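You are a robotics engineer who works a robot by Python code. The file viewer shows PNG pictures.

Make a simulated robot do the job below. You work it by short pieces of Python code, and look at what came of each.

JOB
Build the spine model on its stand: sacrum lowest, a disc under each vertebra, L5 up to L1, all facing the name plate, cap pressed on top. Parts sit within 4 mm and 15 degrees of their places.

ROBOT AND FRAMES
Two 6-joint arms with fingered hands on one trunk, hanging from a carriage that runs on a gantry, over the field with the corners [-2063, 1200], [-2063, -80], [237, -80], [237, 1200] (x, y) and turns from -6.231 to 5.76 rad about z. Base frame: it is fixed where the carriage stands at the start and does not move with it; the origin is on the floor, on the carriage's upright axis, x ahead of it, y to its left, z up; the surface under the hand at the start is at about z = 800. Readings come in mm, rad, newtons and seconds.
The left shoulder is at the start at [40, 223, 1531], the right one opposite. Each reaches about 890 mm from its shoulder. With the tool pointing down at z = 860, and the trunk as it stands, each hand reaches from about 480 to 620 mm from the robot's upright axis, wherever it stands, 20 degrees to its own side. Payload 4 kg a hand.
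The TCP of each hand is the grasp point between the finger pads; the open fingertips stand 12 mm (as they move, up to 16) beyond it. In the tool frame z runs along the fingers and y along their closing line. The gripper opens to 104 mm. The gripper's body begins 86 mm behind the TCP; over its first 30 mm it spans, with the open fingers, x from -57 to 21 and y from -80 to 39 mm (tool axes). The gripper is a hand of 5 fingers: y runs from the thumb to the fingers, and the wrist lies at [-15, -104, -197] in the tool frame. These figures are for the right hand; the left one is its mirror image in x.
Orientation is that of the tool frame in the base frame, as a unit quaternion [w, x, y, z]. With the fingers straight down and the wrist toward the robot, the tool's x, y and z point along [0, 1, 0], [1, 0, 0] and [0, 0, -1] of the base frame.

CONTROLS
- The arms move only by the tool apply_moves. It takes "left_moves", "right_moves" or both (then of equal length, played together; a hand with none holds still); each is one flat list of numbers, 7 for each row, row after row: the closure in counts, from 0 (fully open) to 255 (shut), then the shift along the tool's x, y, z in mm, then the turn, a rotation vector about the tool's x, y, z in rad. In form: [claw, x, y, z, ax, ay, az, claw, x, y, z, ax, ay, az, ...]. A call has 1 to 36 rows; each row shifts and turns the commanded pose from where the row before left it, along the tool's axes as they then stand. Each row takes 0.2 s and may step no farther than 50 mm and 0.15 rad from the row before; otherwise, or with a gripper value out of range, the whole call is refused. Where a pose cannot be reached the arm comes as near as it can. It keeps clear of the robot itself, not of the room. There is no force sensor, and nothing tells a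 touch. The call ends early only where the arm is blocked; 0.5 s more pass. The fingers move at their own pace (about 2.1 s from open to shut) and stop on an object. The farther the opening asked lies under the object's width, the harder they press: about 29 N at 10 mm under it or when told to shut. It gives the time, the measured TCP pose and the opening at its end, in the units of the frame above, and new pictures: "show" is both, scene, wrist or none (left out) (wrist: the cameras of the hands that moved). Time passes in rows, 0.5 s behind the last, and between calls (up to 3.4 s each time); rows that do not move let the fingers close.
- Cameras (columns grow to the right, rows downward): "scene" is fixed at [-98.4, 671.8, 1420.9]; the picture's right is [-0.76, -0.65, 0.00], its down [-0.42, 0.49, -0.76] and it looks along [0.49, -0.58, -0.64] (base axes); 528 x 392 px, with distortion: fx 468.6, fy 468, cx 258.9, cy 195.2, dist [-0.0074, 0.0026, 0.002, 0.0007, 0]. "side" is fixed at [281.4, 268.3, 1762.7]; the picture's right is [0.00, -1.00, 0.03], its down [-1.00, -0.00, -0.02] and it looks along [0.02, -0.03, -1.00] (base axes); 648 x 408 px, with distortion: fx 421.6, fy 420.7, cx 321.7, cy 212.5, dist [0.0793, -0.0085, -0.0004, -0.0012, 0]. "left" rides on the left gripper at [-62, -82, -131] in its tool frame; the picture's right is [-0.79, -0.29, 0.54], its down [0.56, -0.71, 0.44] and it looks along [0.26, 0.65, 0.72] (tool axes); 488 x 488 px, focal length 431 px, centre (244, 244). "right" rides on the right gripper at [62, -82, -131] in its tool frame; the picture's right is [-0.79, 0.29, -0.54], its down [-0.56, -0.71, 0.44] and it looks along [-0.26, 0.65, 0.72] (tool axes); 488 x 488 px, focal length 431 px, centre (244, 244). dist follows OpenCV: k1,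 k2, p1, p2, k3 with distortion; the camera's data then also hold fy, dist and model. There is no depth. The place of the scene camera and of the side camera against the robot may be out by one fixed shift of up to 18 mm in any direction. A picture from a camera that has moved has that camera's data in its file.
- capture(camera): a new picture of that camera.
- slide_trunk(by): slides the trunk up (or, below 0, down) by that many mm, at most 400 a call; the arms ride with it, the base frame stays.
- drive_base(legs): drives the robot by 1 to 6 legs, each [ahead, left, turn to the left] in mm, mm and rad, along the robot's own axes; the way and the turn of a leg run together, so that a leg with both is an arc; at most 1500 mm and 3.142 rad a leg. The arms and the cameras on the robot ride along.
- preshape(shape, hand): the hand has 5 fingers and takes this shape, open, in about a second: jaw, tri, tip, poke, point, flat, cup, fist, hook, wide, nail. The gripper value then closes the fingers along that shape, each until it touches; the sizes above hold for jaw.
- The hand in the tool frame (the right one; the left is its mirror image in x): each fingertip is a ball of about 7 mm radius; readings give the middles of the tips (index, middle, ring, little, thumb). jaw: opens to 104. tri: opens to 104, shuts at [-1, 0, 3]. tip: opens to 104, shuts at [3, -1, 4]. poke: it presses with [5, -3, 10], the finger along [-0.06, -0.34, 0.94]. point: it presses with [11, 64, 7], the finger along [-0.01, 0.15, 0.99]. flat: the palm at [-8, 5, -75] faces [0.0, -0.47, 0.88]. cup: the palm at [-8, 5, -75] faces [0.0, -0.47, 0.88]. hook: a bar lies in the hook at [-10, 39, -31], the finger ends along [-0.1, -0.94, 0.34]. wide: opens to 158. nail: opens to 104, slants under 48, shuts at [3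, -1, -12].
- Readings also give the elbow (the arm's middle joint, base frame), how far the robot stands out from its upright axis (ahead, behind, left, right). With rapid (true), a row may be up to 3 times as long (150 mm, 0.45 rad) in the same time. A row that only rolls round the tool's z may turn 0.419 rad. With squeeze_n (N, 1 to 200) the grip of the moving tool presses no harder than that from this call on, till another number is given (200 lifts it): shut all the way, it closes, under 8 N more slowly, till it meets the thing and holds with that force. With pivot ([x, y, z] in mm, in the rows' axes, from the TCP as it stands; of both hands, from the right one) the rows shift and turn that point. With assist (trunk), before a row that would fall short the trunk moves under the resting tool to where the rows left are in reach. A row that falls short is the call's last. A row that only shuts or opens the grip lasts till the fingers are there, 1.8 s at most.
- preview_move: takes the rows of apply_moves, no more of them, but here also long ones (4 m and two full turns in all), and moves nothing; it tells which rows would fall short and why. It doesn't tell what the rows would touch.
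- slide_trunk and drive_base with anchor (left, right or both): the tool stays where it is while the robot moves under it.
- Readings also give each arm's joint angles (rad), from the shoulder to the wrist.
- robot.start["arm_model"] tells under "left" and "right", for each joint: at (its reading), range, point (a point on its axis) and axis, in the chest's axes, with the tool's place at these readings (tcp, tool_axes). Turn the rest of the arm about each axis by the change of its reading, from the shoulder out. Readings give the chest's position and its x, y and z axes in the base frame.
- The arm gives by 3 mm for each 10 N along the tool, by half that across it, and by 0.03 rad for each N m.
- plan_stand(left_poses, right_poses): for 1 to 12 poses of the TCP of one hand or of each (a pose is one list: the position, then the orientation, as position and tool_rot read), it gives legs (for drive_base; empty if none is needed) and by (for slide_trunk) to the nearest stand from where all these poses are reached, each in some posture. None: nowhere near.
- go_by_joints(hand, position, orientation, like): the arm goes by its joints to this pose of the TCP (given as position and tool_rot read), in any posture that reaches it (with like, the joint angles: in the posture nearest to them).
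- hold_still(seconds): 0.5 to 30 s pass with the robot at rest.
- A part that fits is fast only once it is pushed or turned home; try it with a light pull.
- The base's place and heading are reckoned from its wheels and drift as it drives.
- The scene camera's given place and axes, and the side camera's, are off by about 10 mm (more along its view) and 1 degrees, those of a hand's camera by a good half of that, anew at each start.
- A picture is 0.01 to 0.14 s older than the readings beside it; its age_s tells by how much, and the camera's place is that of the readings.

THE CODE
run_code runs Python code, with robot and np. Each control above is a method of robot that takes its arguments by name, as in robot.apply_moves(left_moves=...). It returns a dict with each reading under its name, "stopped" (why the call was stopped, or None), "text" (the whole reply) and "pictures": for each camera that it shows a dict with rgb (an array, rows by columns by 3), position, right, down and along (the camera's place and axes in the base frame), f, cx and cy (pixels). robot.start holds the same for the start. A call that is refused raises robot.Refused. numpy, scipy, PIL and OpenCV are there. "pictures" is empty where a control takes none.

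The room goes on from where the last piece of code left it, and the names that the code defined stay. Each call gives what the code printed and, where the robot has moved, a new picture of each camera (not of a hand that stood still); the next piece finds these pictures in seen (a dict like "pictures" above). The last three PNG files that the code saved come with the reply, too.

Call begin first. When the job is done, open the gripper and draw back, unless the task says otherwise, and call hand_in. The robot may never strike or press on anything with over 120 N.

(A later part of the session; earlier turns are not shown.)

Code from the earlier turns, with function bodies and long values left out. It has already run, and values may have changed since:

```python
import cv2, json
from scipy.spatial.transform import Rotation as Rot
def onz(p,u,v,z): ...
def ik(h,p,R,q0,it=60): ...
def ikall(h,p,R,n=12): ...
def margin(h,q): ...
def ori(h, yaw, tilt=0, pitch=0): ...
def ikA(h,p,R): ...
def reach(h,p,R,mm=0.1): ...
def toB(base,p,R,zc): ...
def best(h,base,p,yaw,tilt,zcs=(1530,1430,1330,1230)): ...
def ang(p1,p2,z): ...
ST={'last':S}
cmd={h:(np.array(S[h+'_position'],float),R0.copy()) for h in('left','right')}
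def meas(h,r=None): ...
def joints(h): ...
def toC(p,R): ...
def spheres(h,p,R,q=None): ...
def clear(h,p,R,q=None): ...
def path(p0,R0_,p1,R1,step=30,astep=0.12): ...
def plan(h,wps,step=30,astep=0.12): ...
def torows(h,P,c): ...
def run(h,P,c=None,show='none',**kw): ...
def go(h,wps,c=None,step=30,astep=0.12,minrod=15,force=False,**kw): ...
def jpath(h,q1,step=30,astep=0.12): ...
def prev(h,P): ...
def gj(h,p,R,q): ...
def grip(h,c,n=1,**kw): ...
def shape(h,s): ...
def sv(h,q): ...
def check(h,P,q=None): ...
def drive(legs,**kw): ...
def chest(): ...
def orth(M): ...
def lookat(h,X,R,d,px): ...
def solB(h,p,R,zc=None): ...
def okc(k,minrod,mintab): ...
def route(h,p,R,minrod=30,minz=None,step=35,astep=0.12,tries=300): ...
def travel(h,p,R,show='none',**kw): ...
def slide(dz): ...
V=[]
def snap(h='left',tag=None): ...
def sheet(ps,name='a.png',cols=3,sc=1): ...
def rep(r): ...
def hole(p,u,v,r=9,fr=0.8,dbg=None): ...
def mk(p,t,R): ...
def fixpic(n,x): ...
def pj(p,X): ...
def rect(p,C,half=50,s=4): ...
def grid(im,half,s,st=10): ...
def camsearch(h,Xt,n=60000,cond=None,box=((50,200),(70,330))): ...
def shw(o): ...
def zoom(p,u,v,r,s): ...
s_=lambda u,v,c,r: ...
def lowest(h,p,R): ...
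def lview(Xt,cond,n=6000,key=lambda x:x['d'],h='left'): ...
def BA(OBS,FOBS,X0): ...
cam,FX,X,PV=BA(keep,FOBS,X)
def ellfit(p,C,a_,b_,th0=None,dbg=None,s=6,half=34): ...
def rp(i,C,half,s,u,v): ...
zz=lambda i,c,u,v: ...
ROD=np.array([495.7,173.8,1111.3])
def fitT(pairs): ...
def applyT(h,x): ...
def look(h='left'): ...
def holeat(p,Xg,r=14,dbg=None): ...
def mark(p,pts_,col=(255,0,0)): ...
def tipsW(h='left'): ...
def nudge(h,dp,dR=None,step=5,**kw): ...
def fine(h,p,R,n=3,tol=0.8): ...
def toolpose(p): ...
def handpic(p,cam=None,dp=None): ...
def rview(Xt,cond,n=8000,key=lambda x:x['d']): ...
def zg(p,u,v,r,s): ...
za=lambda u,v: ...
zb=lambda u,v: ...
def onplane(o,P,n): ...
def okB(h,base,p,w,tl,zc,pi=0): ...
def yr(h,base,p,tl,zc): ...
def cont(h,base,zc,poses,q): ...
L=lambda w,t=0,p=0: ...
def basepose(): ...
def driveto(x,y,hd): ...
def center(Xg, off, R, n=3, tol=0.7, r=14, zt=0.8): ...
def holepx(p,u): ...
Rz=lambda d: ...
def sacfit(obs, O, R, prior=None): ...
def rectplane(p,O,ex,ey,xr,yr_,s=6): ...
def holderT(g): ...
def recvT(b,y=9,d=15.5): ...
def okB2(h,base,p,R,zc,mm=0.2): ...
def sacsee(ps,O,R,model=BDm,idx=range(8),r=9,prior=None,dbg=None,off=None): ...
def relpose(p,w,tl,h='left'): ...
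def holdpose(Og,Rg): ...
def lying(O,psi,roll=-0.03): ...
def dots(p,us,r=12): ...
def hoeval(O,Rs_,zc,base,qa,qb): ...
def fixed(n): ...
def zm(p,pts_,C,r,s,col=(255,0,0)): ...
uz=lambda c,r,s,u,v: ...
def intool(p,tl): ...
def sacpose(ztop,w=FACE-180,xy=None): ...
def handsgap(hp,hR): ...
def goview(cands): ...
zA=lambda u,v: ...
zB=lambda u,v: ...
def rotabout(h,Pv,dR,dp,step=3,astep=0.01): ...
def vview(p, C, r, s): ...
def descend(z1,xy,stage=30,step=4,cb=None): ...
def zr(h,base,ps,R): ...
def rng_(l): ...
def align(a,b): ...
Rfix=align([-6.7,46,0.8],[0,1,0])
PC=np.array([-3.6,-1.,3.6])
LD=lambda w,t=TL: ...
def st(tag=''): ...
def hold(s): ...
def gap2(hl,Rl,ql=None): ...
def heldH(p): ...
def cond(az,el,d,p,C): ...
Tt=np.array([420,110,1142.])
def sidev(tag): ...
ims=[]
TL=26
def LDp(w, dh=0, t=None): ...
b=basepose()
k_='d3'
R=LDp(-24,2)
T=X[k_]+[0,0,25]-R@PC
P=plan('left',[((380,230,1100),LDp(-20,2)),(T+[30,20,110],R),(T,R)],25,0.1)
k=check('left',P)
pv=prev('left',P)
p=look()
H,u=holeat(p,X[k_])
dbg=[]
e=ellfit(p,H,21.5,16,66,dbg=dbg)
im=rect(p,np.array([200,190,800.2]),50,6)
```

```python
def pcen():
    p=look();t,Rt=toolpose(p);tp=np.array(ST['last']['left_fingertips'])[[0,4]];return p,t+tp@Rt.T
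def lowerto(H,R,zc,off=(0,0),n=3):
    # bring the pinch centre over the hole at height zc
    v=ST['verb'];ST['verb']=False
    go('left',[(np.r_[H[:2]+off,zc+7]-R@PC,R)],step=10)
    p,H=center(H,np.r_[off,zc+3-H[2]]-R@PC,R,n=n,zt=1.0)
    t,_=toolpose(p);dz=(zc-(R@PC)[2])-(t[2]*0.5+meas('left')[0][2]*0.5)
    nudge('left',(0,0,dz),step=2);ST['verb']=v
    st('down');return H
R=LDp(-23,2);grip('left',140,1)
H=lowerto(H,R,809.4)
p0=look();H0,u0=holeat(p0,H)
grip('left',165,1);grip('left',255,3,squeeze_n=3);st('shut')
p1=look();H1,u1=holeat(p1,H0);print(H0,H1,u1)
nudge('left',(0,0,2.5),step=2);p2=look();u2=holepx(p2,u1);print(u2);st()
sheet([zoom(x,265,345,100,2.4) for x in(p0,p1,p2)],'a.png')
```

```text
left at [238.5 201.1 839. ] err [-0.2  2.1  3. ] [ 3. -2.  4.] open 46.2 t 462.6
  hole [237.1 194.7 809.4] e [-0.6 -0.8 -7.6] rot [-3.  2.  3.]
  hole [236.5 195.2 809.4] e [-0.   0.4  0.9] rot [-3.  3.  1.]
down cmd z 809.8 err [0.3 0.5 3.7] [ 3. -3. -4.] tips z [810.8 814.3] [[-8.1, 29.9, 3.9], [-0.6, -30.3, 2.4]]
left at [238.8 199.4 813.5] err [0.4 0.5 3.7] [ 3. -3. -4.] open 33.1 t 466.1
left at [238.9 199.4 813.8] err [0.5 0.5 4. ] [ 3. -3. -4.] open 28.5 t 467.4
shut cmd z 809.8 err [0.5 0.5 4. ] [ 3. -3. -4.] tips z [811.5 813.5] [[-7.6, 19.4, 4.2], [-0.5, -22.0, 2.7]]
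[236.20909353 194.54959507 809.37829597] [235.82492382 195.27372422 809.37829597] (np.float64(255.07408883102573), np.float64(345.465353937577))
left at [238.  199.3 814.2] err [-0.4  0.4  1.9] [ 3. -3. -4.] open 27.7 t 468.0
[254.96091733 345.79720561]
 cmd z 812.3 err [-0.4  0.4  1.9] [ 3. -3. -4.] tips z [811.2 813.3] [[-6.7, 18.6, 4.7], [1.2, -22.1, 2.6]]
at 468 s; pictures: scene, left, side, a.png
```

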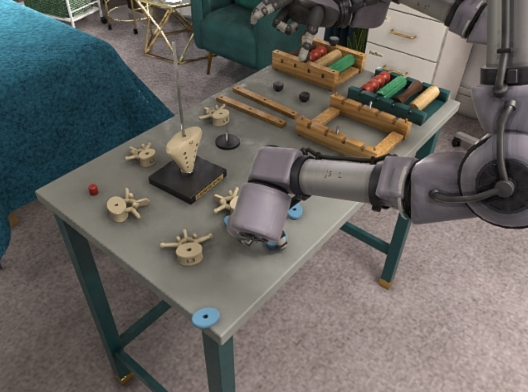

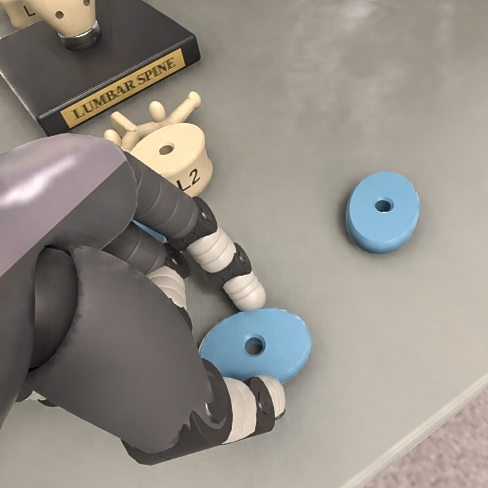

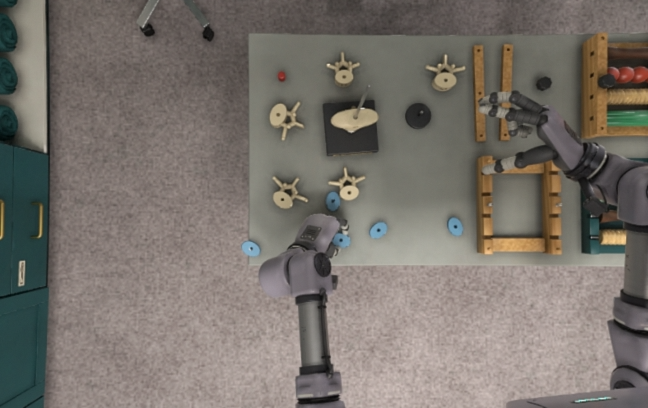

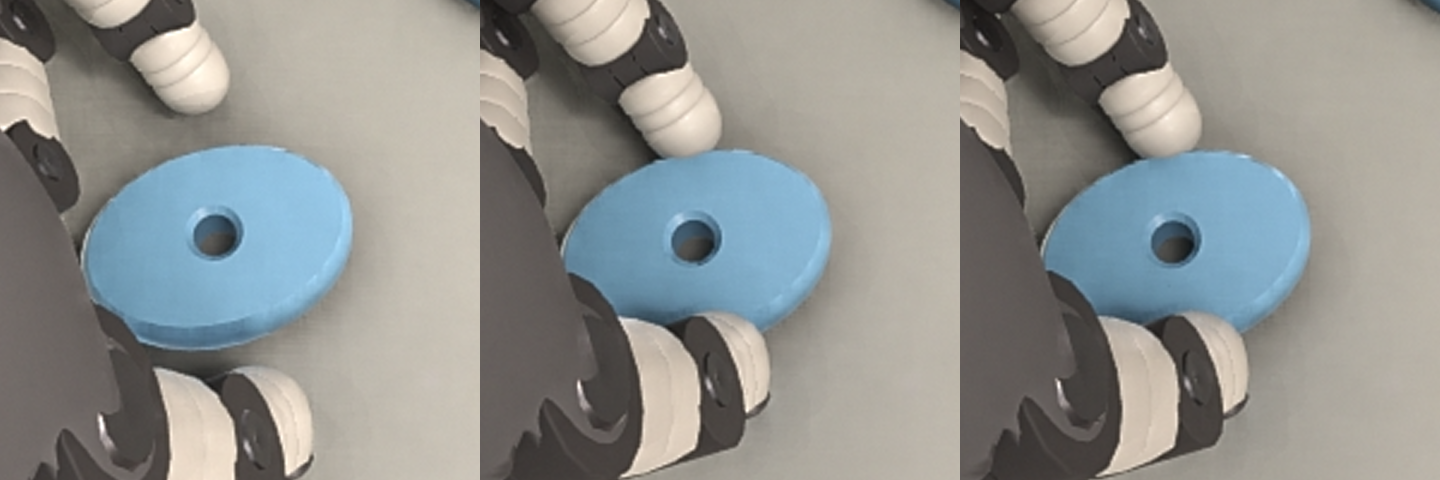

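```python
LM={'d4':X['d4'],'vD':X['vD']}
recent=[handpic(v) for v in V[-8:] if v['hand']=='left']
for q in recent:
    out=[]
    for k,x in LM.items():
        try:
            Hh,u=holeat(q,x,r=12);out.append((k,np.round(u,2).tolist(),Hh[:2].round(1).tolist()))
        except Exception as e: out.append(None)
    t,Rt=toolpose(q);print('cmdz',q['cmd'][0][2].round(1),'tcp',q['tcp'][0],'tool',t.round(1),out)
x=X['d4'];print(pj(p2,x),pj(p2,x-[0,0,1]))
```

```text
cmdz 836.0 tcp [238.6 201.  838.8] tool [238.  200.5 838.5] [('d4', [377.04, 233.57], [259.4, 108.7]), ('vD', [180.02, 183.24], [343.0, 178.2])]
cmdz 818.0 tcp [240.1 199.7 822. ] tool [240.1 199.9 821.6] [('d4', [384.95, 215.52], [259.9, 108.0]), ('vD', [172.3, 159.86], [345.8, 177.9])]
cmdz 811.9 tcp [238.4 199.5 813.1] tool [238.9 199.1 813.1] [('d4', [383.97, 205.24], [259.5, 108.8]), ('vD', [165.98, 148.75], [344.9, 178.3])]
cmdz 809.8 tcp [238.7 199.4 813.5] tool [238.2 198.6 812.7] [('d4', [384.13, 203.49], [259.1, 107.9]), ('vD', [164.85, 147.36], [344.9, 177.8])]
cmdz 809.8 tcp [238.9 199.4 813.8] tool [238.4 198.6 813. ] [('d4', [384.45, 204.09], [259.1, 107.8]), ('vD', [165.71, 147.53], [345.1, 177.4])]
cmdz 812.3 tcp [238.  199.3 814.2] tool [238.1 199.5 814.2] [('d4', [383.89, 205.5], [258.8, 108.7]), ('vD', [166.21, 149.04], [345.0, 178.1])]
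[384.32378123 205.0990136 ] [384.05144676 206.45538711]
at 468 s; pictures: none, as the robot has not moved
```

```python
t1,R1=toolpose(p1);Hin=R1.T@(H1-t1);print(Hin)
def heldH(p):
    t,R_=toolpose(p);return t+R_@Hin
z=cmd['left'][0][2]
R=LDp(-10,2);T=np.array([210,200,0])-R@Hin;T[2]=z+0.7
go('left',[(T,R)],step=7,astep=0.05);p=look();print(holepx(p,u2),heldH(p))
R=LDp(0,2);T=np.array([198,203,0])-R@Hin;T[2]=z+0.7
if np.linalg.norm(holepx(p,u2)-u2)<2.5:
    go('left',[(T,R)],step=5,astep=0.05);p=look();print(holepx(p,u2),heldH(p))
def edgeview(p,C,z=800.2):
    im=rect(p,np.r_[C[:2],z],50,6)
    for x in range(int(C[0]//10*10-40),int(C[0])+50,10): cv2.line(im,(570,int((C[0]+50-x)*6)),(600,int((C[0]+50-x)*6)),(255,0,0),1);cv2.putText(im,str(x),(540,int((C[0]+50-x)*6)+4),0,0.4,(255,0,0))
    return im
sheet([p['rgb'],edgeview(p,heldH(p))],'a.png',2)
```

```text
[-1.94043352 -1.28608275  5.07435893]
left at [212.2 203.1 814.9] err [ 0.4 -0.8  1.9] [ 3. -0. -0.] open 27.6 t 469.5
[255.73427393 345.12827859] [210.10022643 199.86060849 811.15762761]
left at [198.1 205.6 814.3] err [-1.  -1.5  1.3] [ 3. -1. -6.] open 27.6 t 470.7
[254.51204019 345.75130936] [197.26304787 201.86485969 810.74512829]
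at 471 s; pictures: scene, left, side, a.png
```

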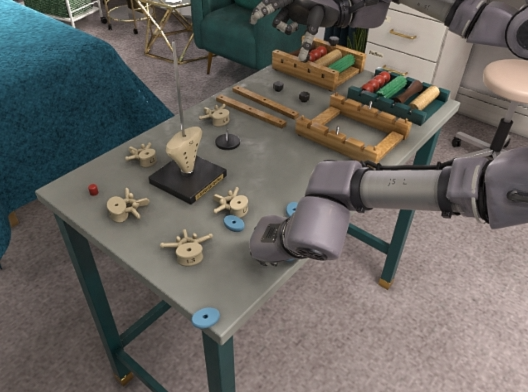

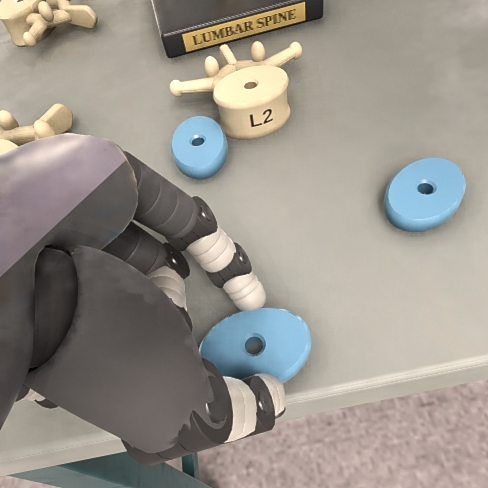

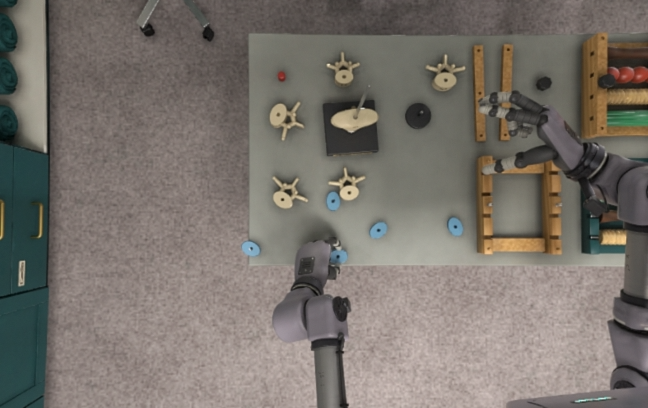

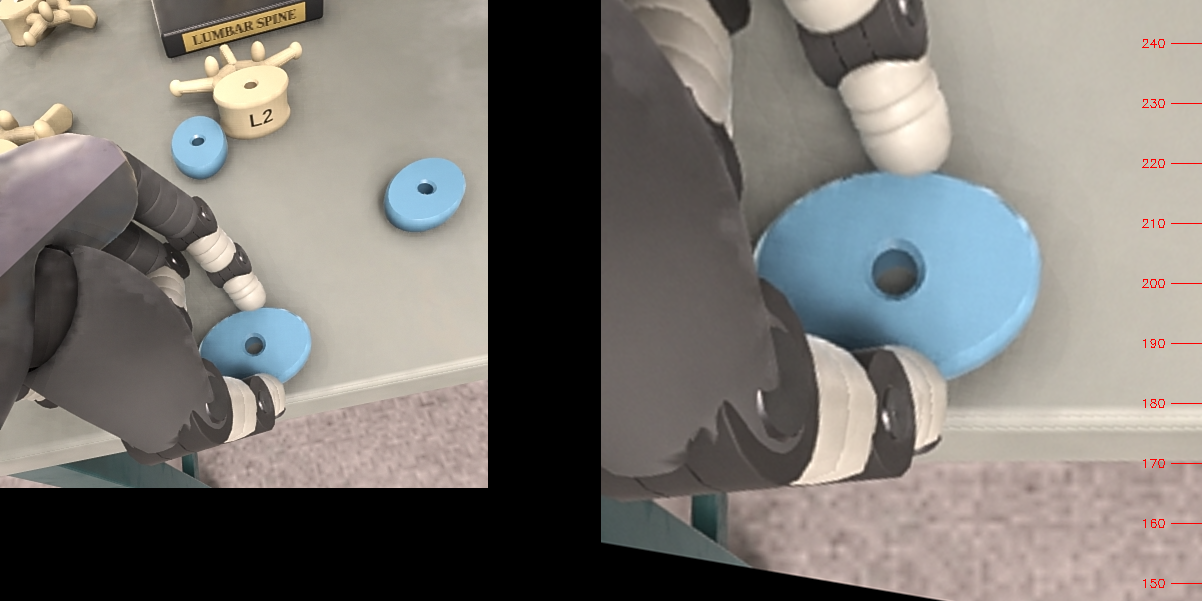

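```python
Hc=heldH(p);nudge('left',(189-Hc[0],0,0),step=3)
nudge('left',(0,0,-1.8),step=2);pa=look();print(holepx(pa,u2),heldH(pa));st()
grip('left',155,3);pb=look();Hb,ub=holeat(pb,np.r_[heldH(pa)[:2],809.4]);print(Hb,ub);st()
e=ellfit(pb,Hb,21.5,16,90);print(e)
sheet([edgeview(pa,Hb),edgeview(pb,Hb)],'a.png',2)
```

```text
left at [189.8 205.9 813. ] err [-1.  -1.2 -0. ] [ 2.  2. -5.] open 27.6 t 471.6
left at [191.9 207.5 812.6] err [1.1 0.4 1.4] [ 3.  2. -7.] open 27.9 t 472.2
[254.49506763 345.01163235] [190.65045503 203.06524175 808.96042726]
 cmd z 811.2 err [1.1 0.4 1.4] [ 3.  2. -7.] tips z [810.2 812.4] [[-7.0, 19.9, 3.9], [-0.1, -21.8, 2.5]]
left at [192.1 207.1 812.2] err [ 1.3 -0.   1. ] [ 3.  2. -7.] open 40.9 t 473.7
[190.7731508  203.17703489 809.4       ] (np.float64(253.59520427173618), np.float64(345.03189590754096))
 cmd z 811.2 err [ 1.3 -0.   1. ] [ 3.  2. -7.] tips z [809.9 812.1] [[-8.4, 26.5, 3.8], [0.2, -29.6, 3.0]]
[190.23816119 203.20314242  93.12012951  44.7285333   33.36030074]
at 474 s; pictures: scene, left, side, a.png
```

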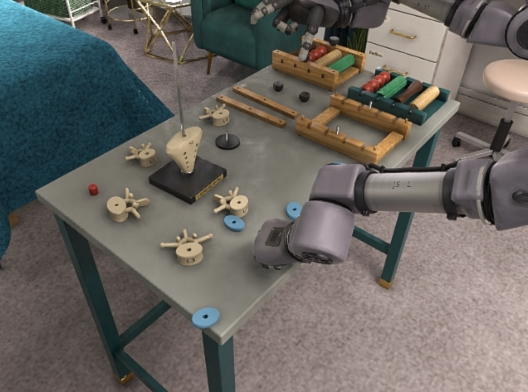

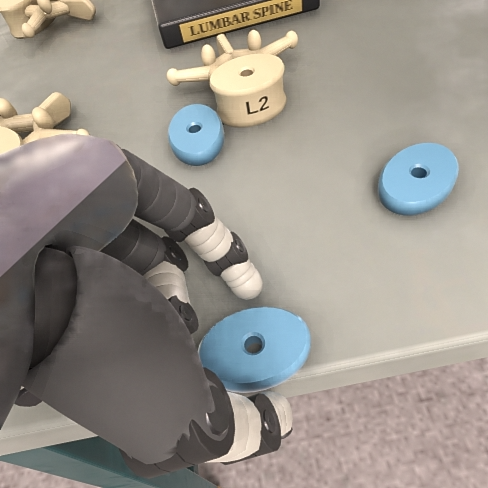

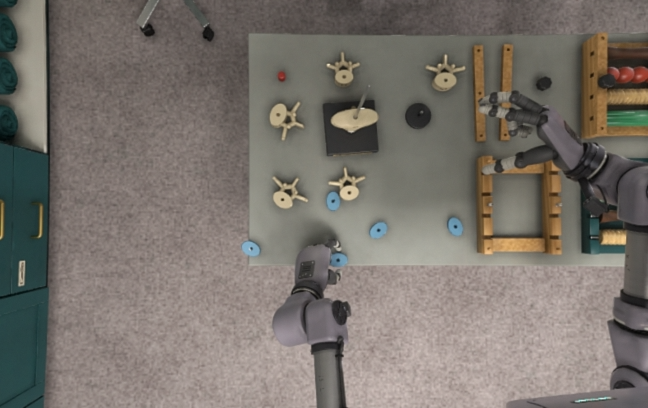

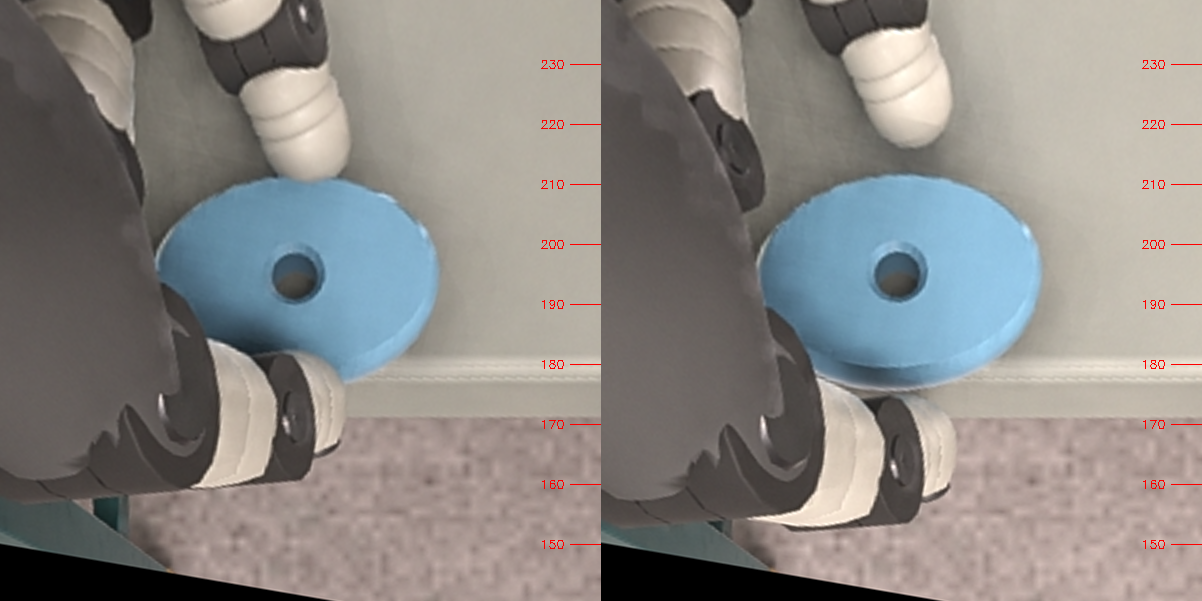

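```python
ST['verb']=False
R=LDp(2,-7.5);PI=np.array([-7.,22,4])
pc,Rc_=cmd['left'];piv=pc+Rc_@PI+[0,1.2,0.3]
go('left',[(piv-R@PI,R)],step=3,astep=0.04);st('pitched')
p0=look();H0,u0=holeat(p0,Hb);t,Rt=toolpose(p0);print(H0,t+Rt@PC,tipsW()[[0,4]].round(1))
sheet([edgeview(p0,Hb,809.4),p0['rgb']],'a.png',2)
```

```text
pitched cmd z 806.8 err [-0.3  0.1  2.7] [ 3. -2.  0.] tips z [812.9 803.4] [[-8.4, 26.5, 3.8], [0.2, -29.6, 3.0]]
[189.94046347 202.51912544 809.4       ] [190.60527986 202.05638429 807.36842861] [[217.8 203.1 812.9]
 [161.8 201.4 803.4]]
at 475 s; pictures: scene, left, side, a.png
```

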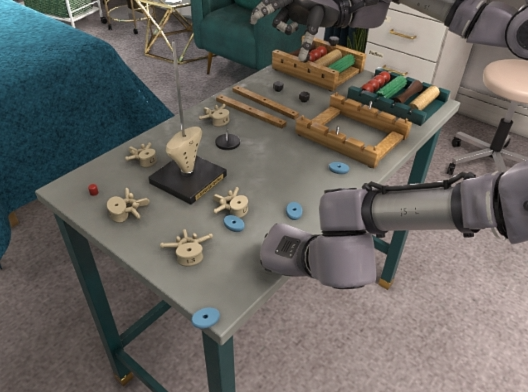

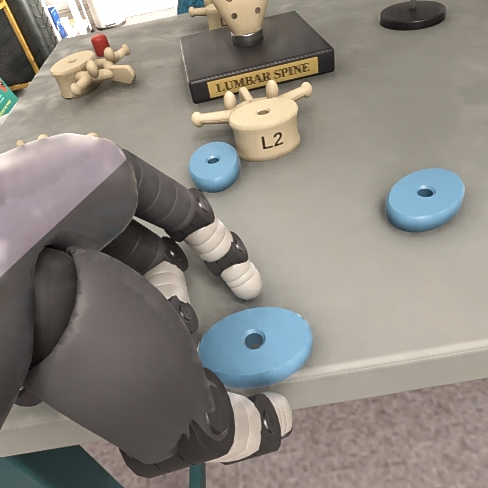

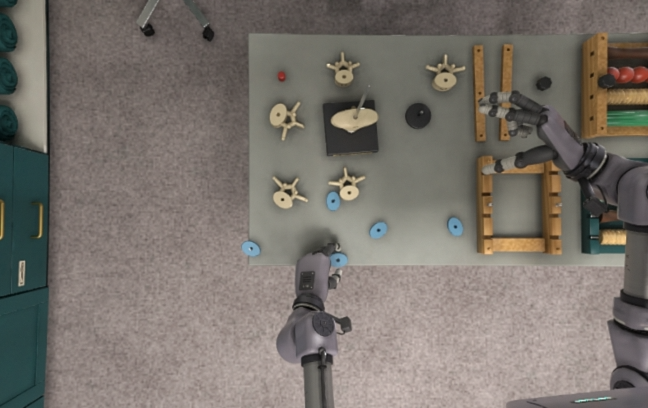

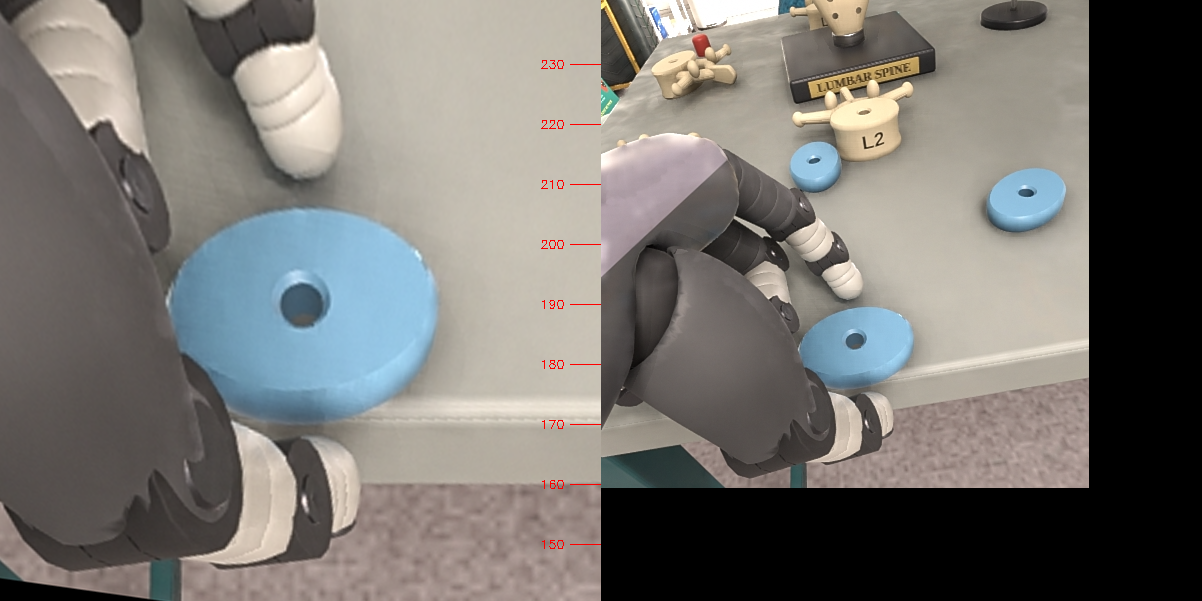

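```python
nudge('left',(0,0.4,-1.0),step=2);st()
p0=look();H0,u0=holeat(p0,Hb)
grip('left',170,1);grip('left',255,3,squeeze_n=5);st('shut');print(ST['last']['left_opening'])
p1=look();H1,u1=holeat(p1,H0);print(H0,H1,u1)
nudge('left',(1,0,4),step=2);p2=look();u2=holepx(p2,u1);print(u2);st()
sheet([zoom(x,265,345,100,2.4) for x in(p0,p1,p2)],'a.png')
```

```text
cmd z 805.8 err [ 0.1 -1.9  1.9] [ 1. -1. -0.] tips z [811.1 801.6] [[-8.4, 26.5, 3.8], [0.2, -29.6, 3.0]]
shut cmd z 805.8 err [ 0.3 -1.9  2.2] [ 1. -1. -0.] tips z [809.2 802.3] [[-7.7, 20.9, 5.2], [0.6, -21.7, 3.4]]
28.7
[190.14131792 202.44830112 809.4       ] [191.45607216 203.28644386 809.4       ] (np.float64(251.17264356609124), np.float64(336.72645455484593))
[251.36235036 336.64180317]
 cmd z 809.8 err [ 0.8 -0.7  0.2] [ 1. -1. -1.] tips z [811.2 804.3] [[-7.7, 20.9, 5.2], [0.6, -21.7, 3.4]]
at 479 s; pictures: scene, left, side, a.png
```

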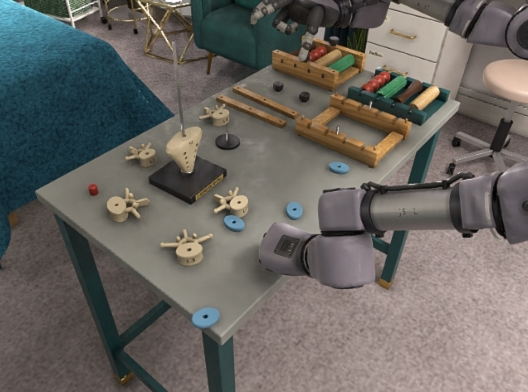

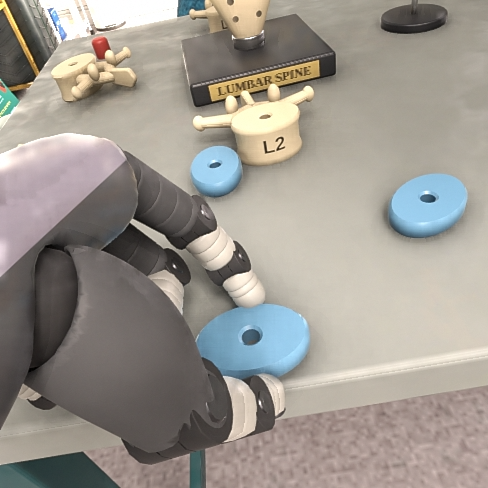

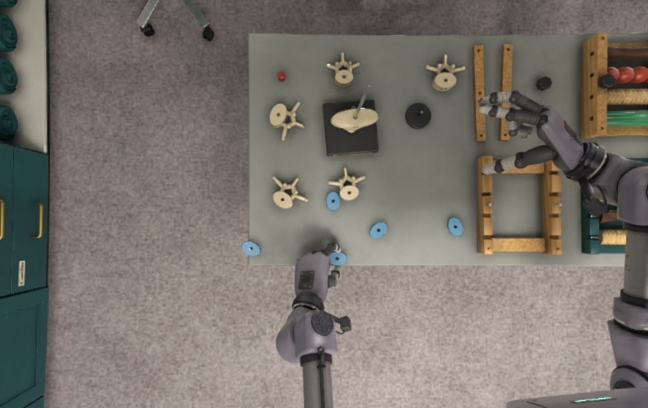

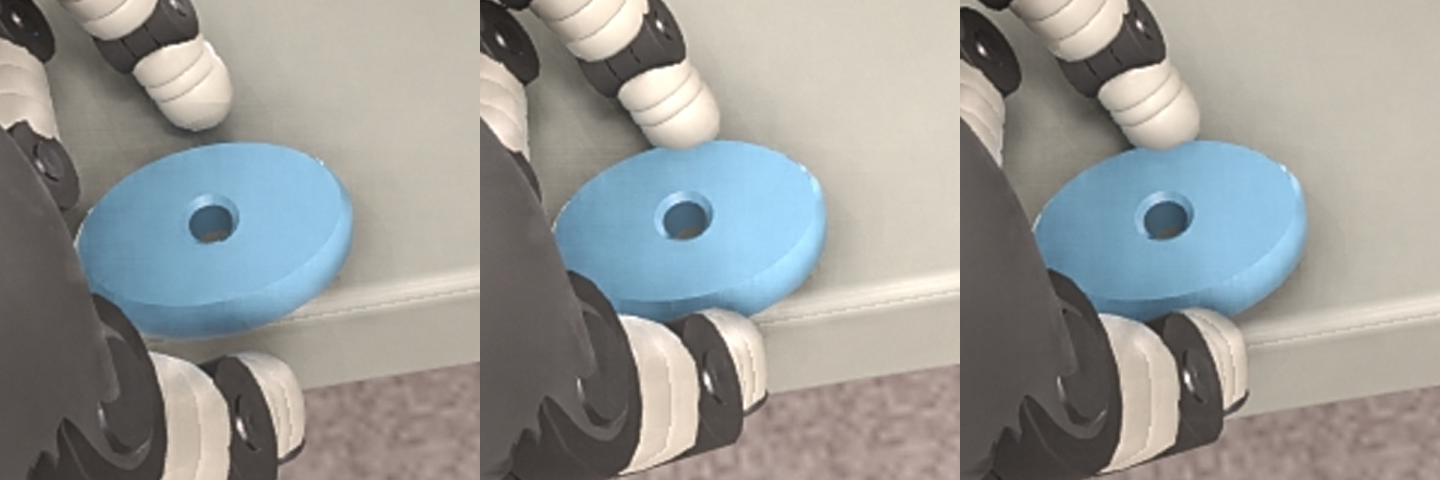

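```python
t1,R1=toolpose(p1);Hin=R1.T@(H1-t1);Din=R1.T@Rz(2.5);print(Hin)
nudge('left',(1,0,7),step=3);nudge('left',(40,25,1),step=8);p3=look();print(holepx(p3,u2),ST['last']['left_opening']);st()
hold(8);p4=look();print(holepx(p4,u2),ST['last']['left_opening']);st()
for i in range(2):
    nudge('left',(0,30,15),step=35);nudge('left',(0,-30,-15),step=35)
p5=look();print(holepx(p5,u2),ST['last']['left_opening']);st()
sheet([zoom(x,265,345,100,2.4) for x in(p3,p4,p5)],'a.png')
```

```text
[-3.91209817 -0.10847298 -0.10059124]
[252.16889295 335.75582129] 29.5
 cmd z 817.8 err [ 1.3 -0.5  1.7] [ 1. -1. -1.] tips z [820.7 815.2] [[-7.7, 20.9, 5.2], [-0.4, -22.3, 2.2]]
[251.63598434 336.88117924] 29.5
 cmd z 817.8 err [ 1.2 -0.7  1.7] [ 1. -1. -0.] tips z [820.7 814.3] [[-7.7, 20.9, 5.2], [0.0, -21.9, 3.1]]
[251.50757672 336.92887562] 29.4
 cmd z 817.8 err [-0.2  0.6  2.5] [ 4. -4. -1.] tips z [821.6 815. ] [[-7.7, 20.9, 5.2], [0.0, -21.9, 3.1]]
at 492 s; pictures: scene, left, side, a.png
```

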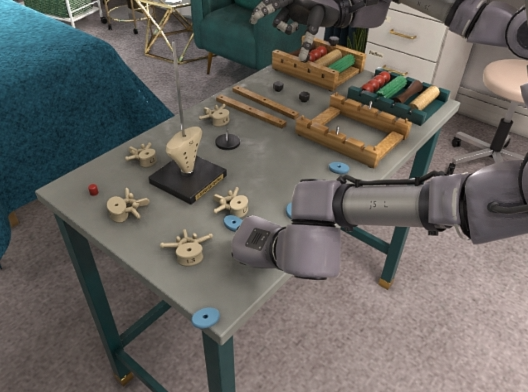

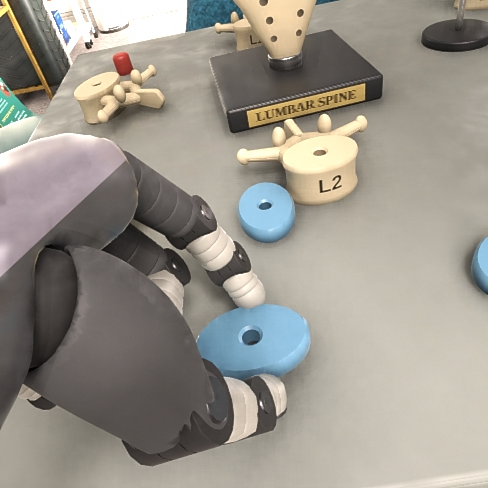

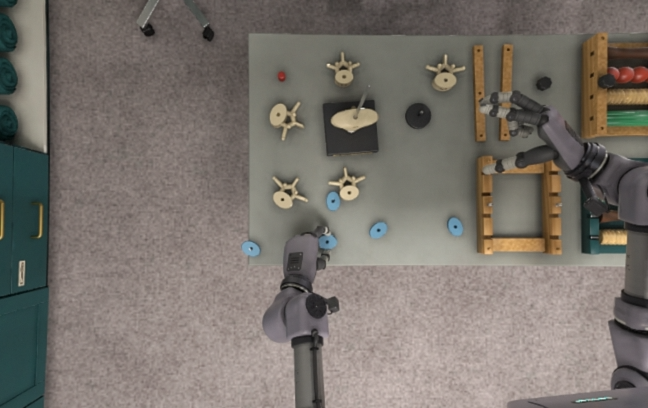

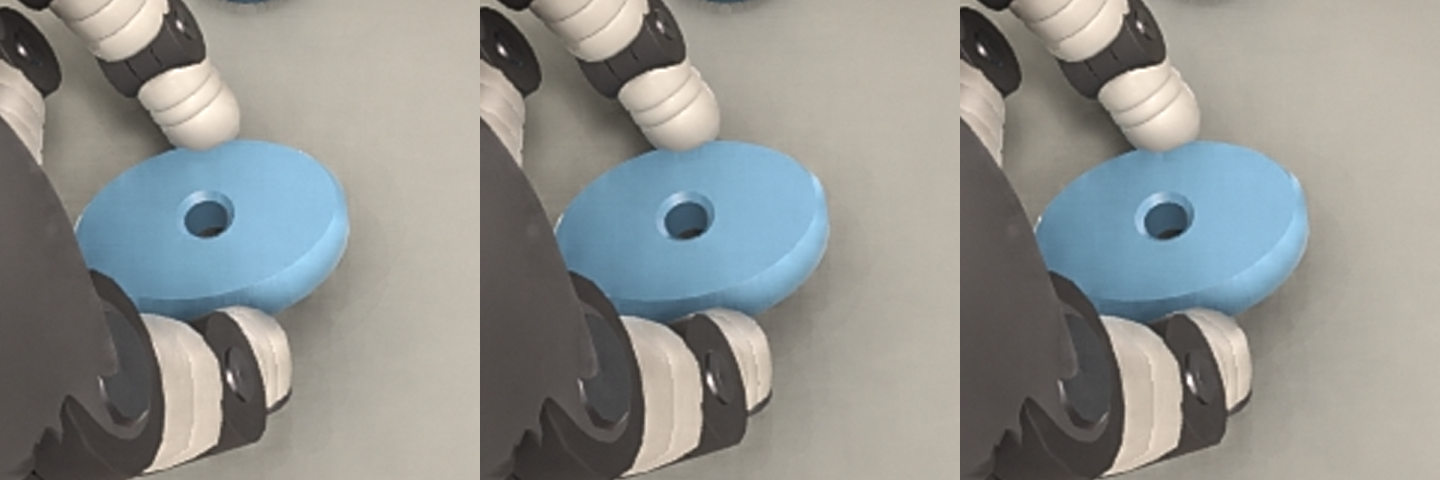

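```python
Rr=Rz(5.1)@Din.T
Tr=np.r_[ROD[:2],1111.3+10+12]-Rr@Hin
P=plan('left',[(cmd['left'][0]+[40,10,80],None),((400,235,1060),Rr),(Tr+[-5,32,8],Rr)],18,0.06);k=check('left',P);pv=prev('left',P);print(k,pv,len(P))
P2=P+path(P[-1][0],Rr,Tr,Rr,20)+path(Tr,Rr,Tr-[0,0,210],Rr,20);print(check('left',P2))
assert k['err']<0.002 and 'every' in pv
ST['verb']=True
run('left',P[:10]);p=look();print(holepx(p,u2),ST['last']['left_opening'])
run('left',P[10:]);pl=look();print(holepx(pl,u2),ST['last']['left_opening'])
pr=look('right')
im,ex=vview(pr,heldH(pl),45,8)
sheet([mark(pl,[ROD]),im],'a.png',2)
```

```text
{'err': 0.0, 'margin': 0.21, 'rod': 101, 'fing': 46, 'tab': 73, 'dq': 0.12, 'sv': 0.169, 'q': array([ 0.04,  0.11,  2.25,  0.38, -1.43,  0.4 ])} every row is in reach 24
{'err': 0.0, 'margin': 0.21, 'rod': 23, 'fing': 3, 'tab': 73, 'dq': 0.12, 'sv': 0.169, 'q': array([-0.08, -0.03,  1.69,  0.39, -0.81,  0.06])}
left at [327.6 238.  966.9] err [ 1.9 -1.6  1.5] [ 0.  3. -4.] open 29.4 t 494.6
[251.37123434 337.12440198] 29.4
left at [ 490.6  207.  1140.2] err [ 0.3 -2.2  0.7] [ 7. -0. -4.] open 29.2 t 497.8
[251.22413767 337.2885041 ] 29.2
at 498 s; pictures: scene, left, side, a.png
```

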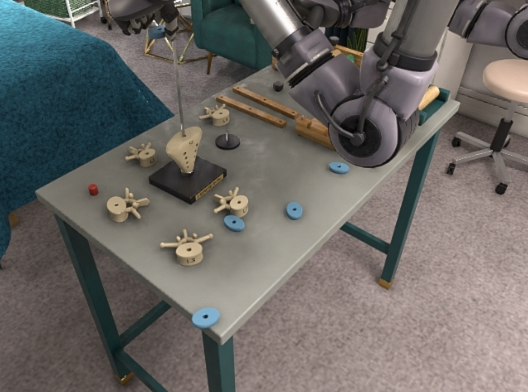

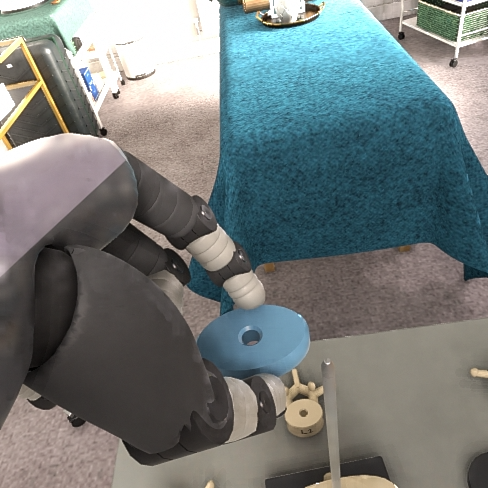

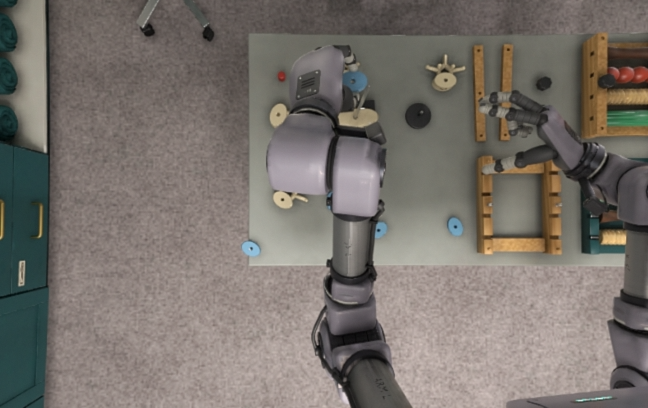

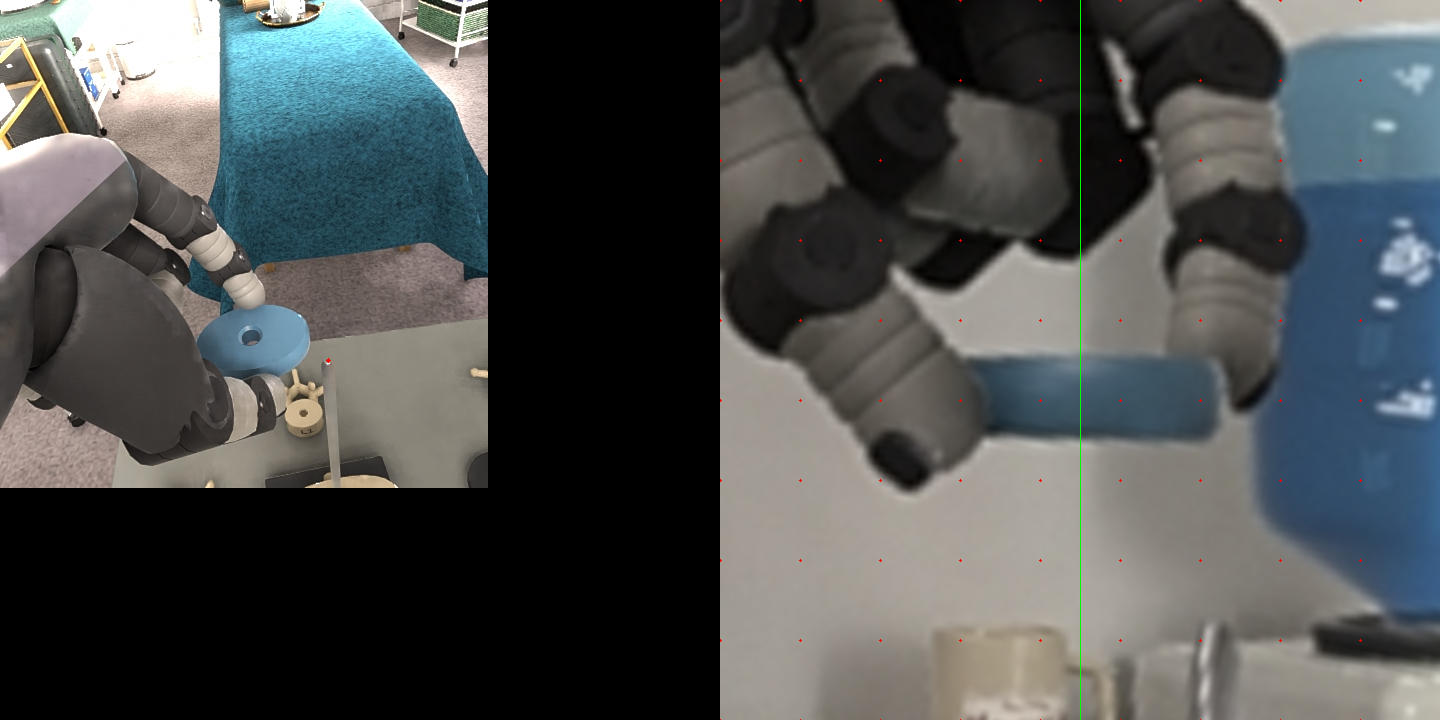

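```python
def updHin(p,u):
    global Hin
    t,R_=toolpose(p);Hh=t+R_@Hin;x=holepx(p,u);H2=onz(p,*x,Hh[2]);Hin=R_.T@(H2-t);return x
def overrod(ztop,n=3,tol=0.5,xy=None):
    xy=ROD[:2] if xy is None else xy
    v=ST['verb'];ST['verb']=False
    for i in range(n+1):
        p=look();e=np.r_[xy,ztop]-heldH(p);print('  e',e.round(1))
        if i==n or (np.hypot(e[0],e[1])<tol and abs(e[2])<1.5):break
        nudge('left',e*(1 if np.linalg.norm(e)>4 else 0.7),step=8)
    ST['verb']=v;return p
def twoview(pl=None,dz=0,r=30):
    pl=pl or look();pr=look('right');Hh=heldH(pl)
    a,ex=vview(pr,Hh+[0,0,-10+dz],r,300/r);print('right ex',ex.round(2))
    d=Hh-pl['position'];d[2]=0;d/=np.linalg.norm(d);ex=np.cross(d,[0,0,1.]);print('left ex',ex.round(2))
    b=rectplane(pl,Hh,ex,np.array([0,0,1.]),(-30,30),(-180,20),3);cv2.line(b,(90,0),(90,600),(0,255,0),1)
    sheet([a,b,zoom(pl,255,380,108,2.77)],'a.png',3);return pl,pr
uh=updHin(pl,u2);print(Hin)
p=overrod(1111.3+9.4+7)
pl,pr=twoview(p)
```

```text
[-3.88026394 -0.36336824 -0.15065809]
  e [  4.8 -29.3 -14.5]
  e [ 0.2 -1.  -2.3]
  e [ 0.2  0.8 -0.7]
  e [-0.2 -2.   0.3]
right ex [ 0.87 -0.49  0.  ]
left ex [ 0.17 -0.99  0.  ]
at 500 s; pictures: scene, left, side, a.png
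```

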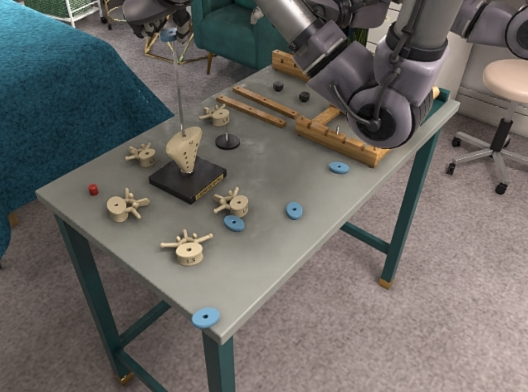

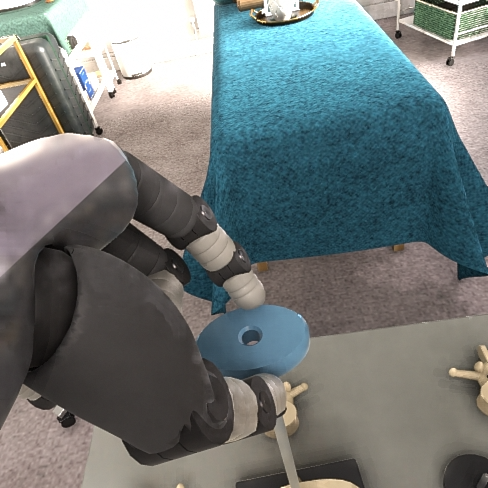

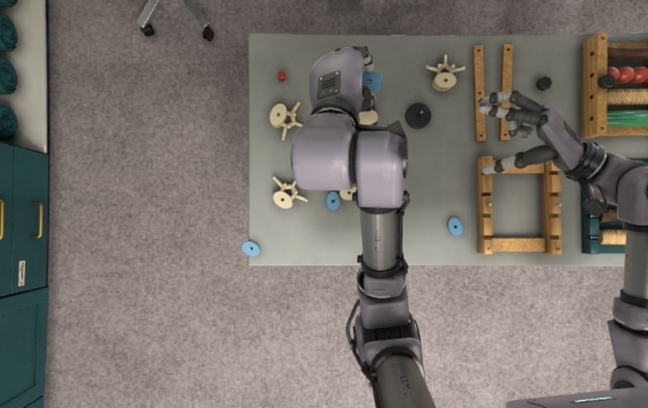

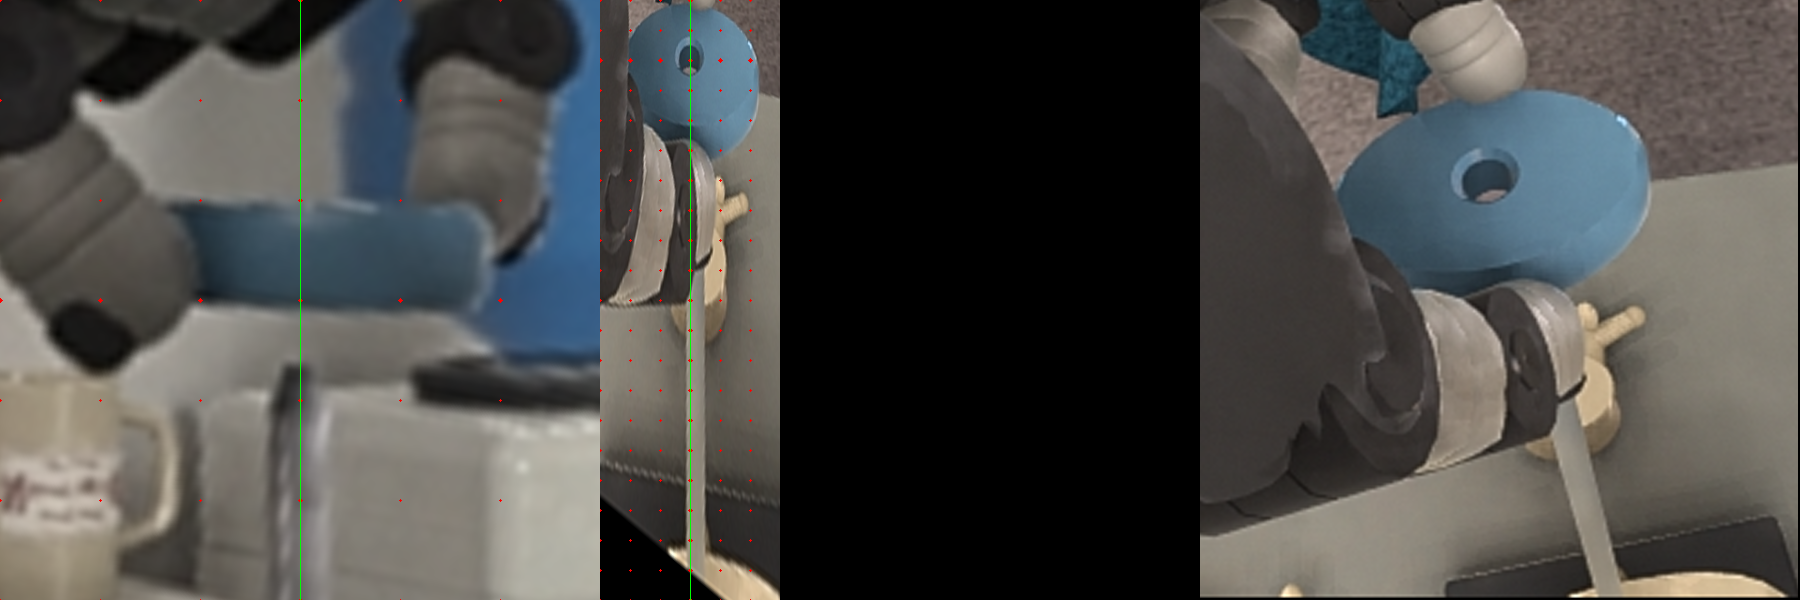

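```python
nudge('left',(-0.8,-1.7,-4.5),step=2)
pl,pr=twoview();print(np.r_[ROD]-heldH(pl))
```

```text
left at [ 494.3  176.4 1120.2] err [-0.2 -1.7  1.8] [ 4. -0. -4.] open 29.2 t 501.1
right ex [ 0.87 -0.49  0.  ]
left ex [ 0.17 -0.99  0.  ]
[  1.10613951   0.94574723 -11.06101997]
at 501 s; pictures: scene, left, side, a.png
```

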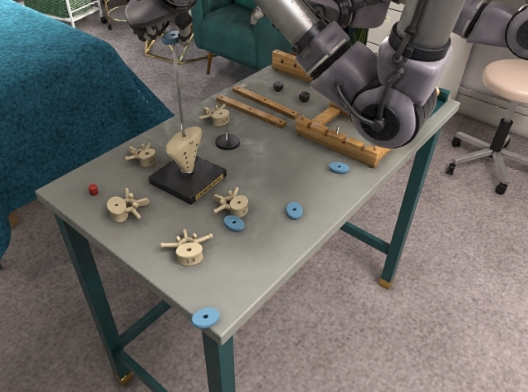

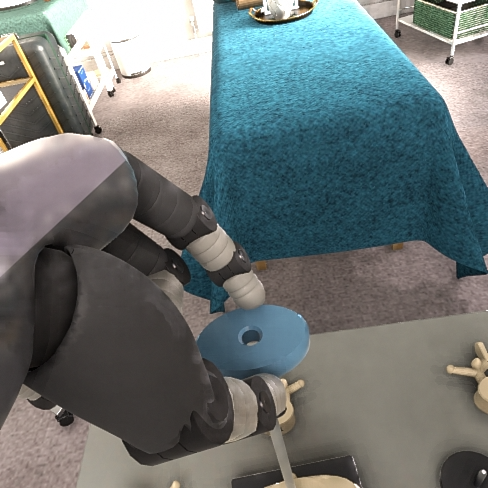

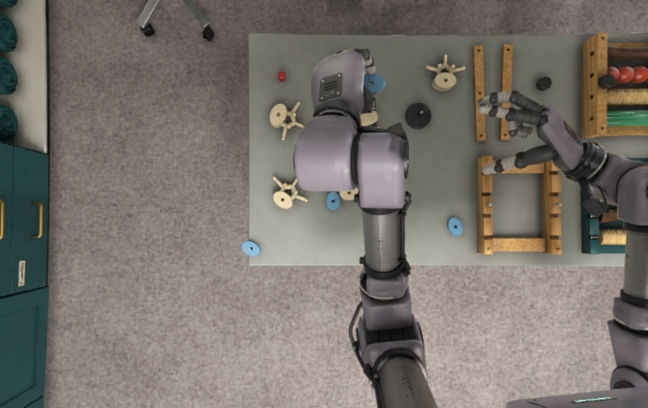

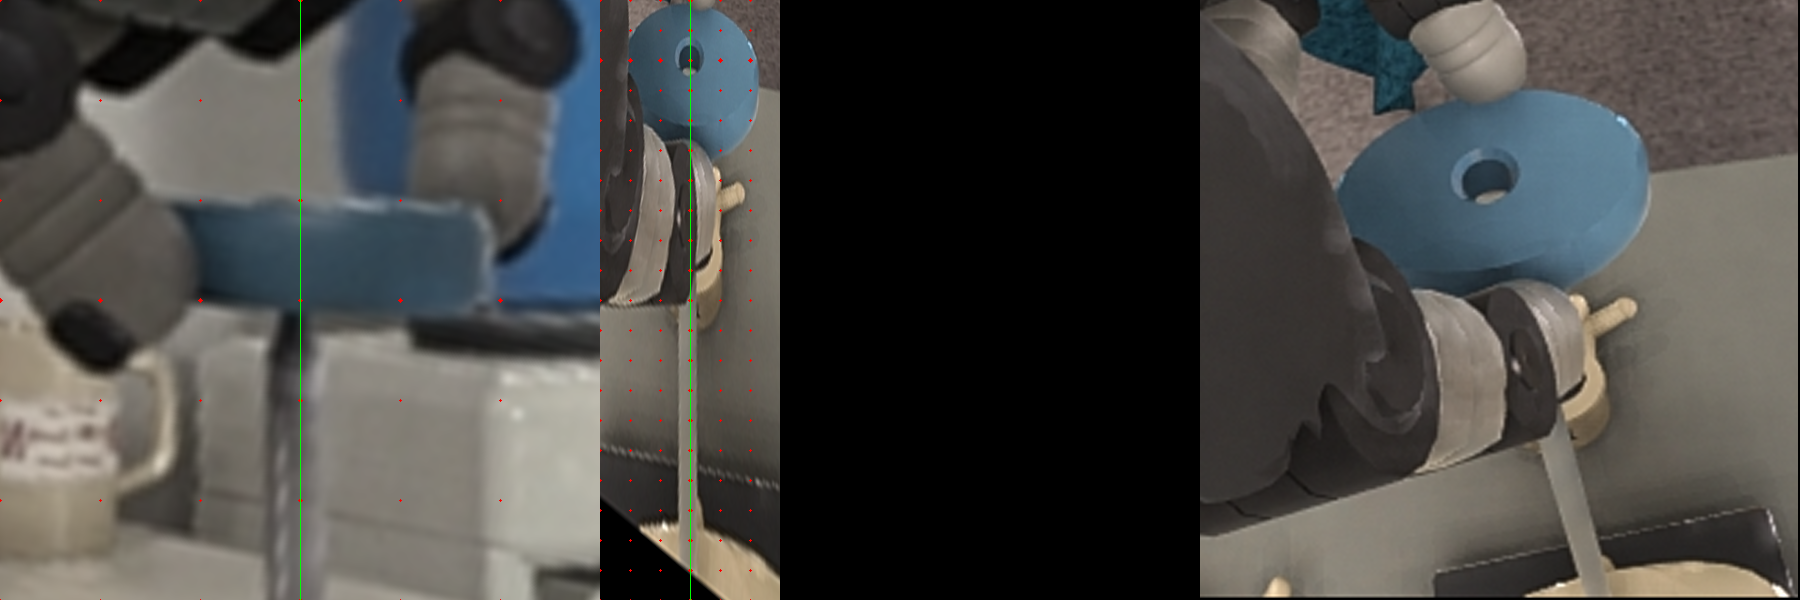

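```python
nudge('left',(-0.2,0.7,-7),step=1.5);p=look();print(holepx(p,uh),uh)
ims=[zoom(p,255,345,80,3)]
if meas('left')[0][2]-cmd['left'][0][2]<3.8:
    nudge('left',(0,0,-9),step=2);p=look();ims.append(zoom(p,255,345,80,3))
pr=look('right');ims.append(vview(pr,heldH(p)-[0,0,5],30,8)[0]);print(np.r_[ROD]-heldH(p))
sheet(ims,'a.png',3)
```

```text
left at [ 493.3  177.2 1112.9] err [-1.  -1.6  1.5] [ 4. -1. -5.] open 29.2 t 502.4
[251.34310664 336.94124183] [251.22413767 337.2885041 ]
left at [ 492.7  176.4 1103.6] err [-1.6 -2.4  1.2] [ 7. -1. -7.] open 29.2 t 503.8
[1.98838393 0.41461871 6.0128872 ]
at 504 s; pictures: scene, left, side, a.png
```

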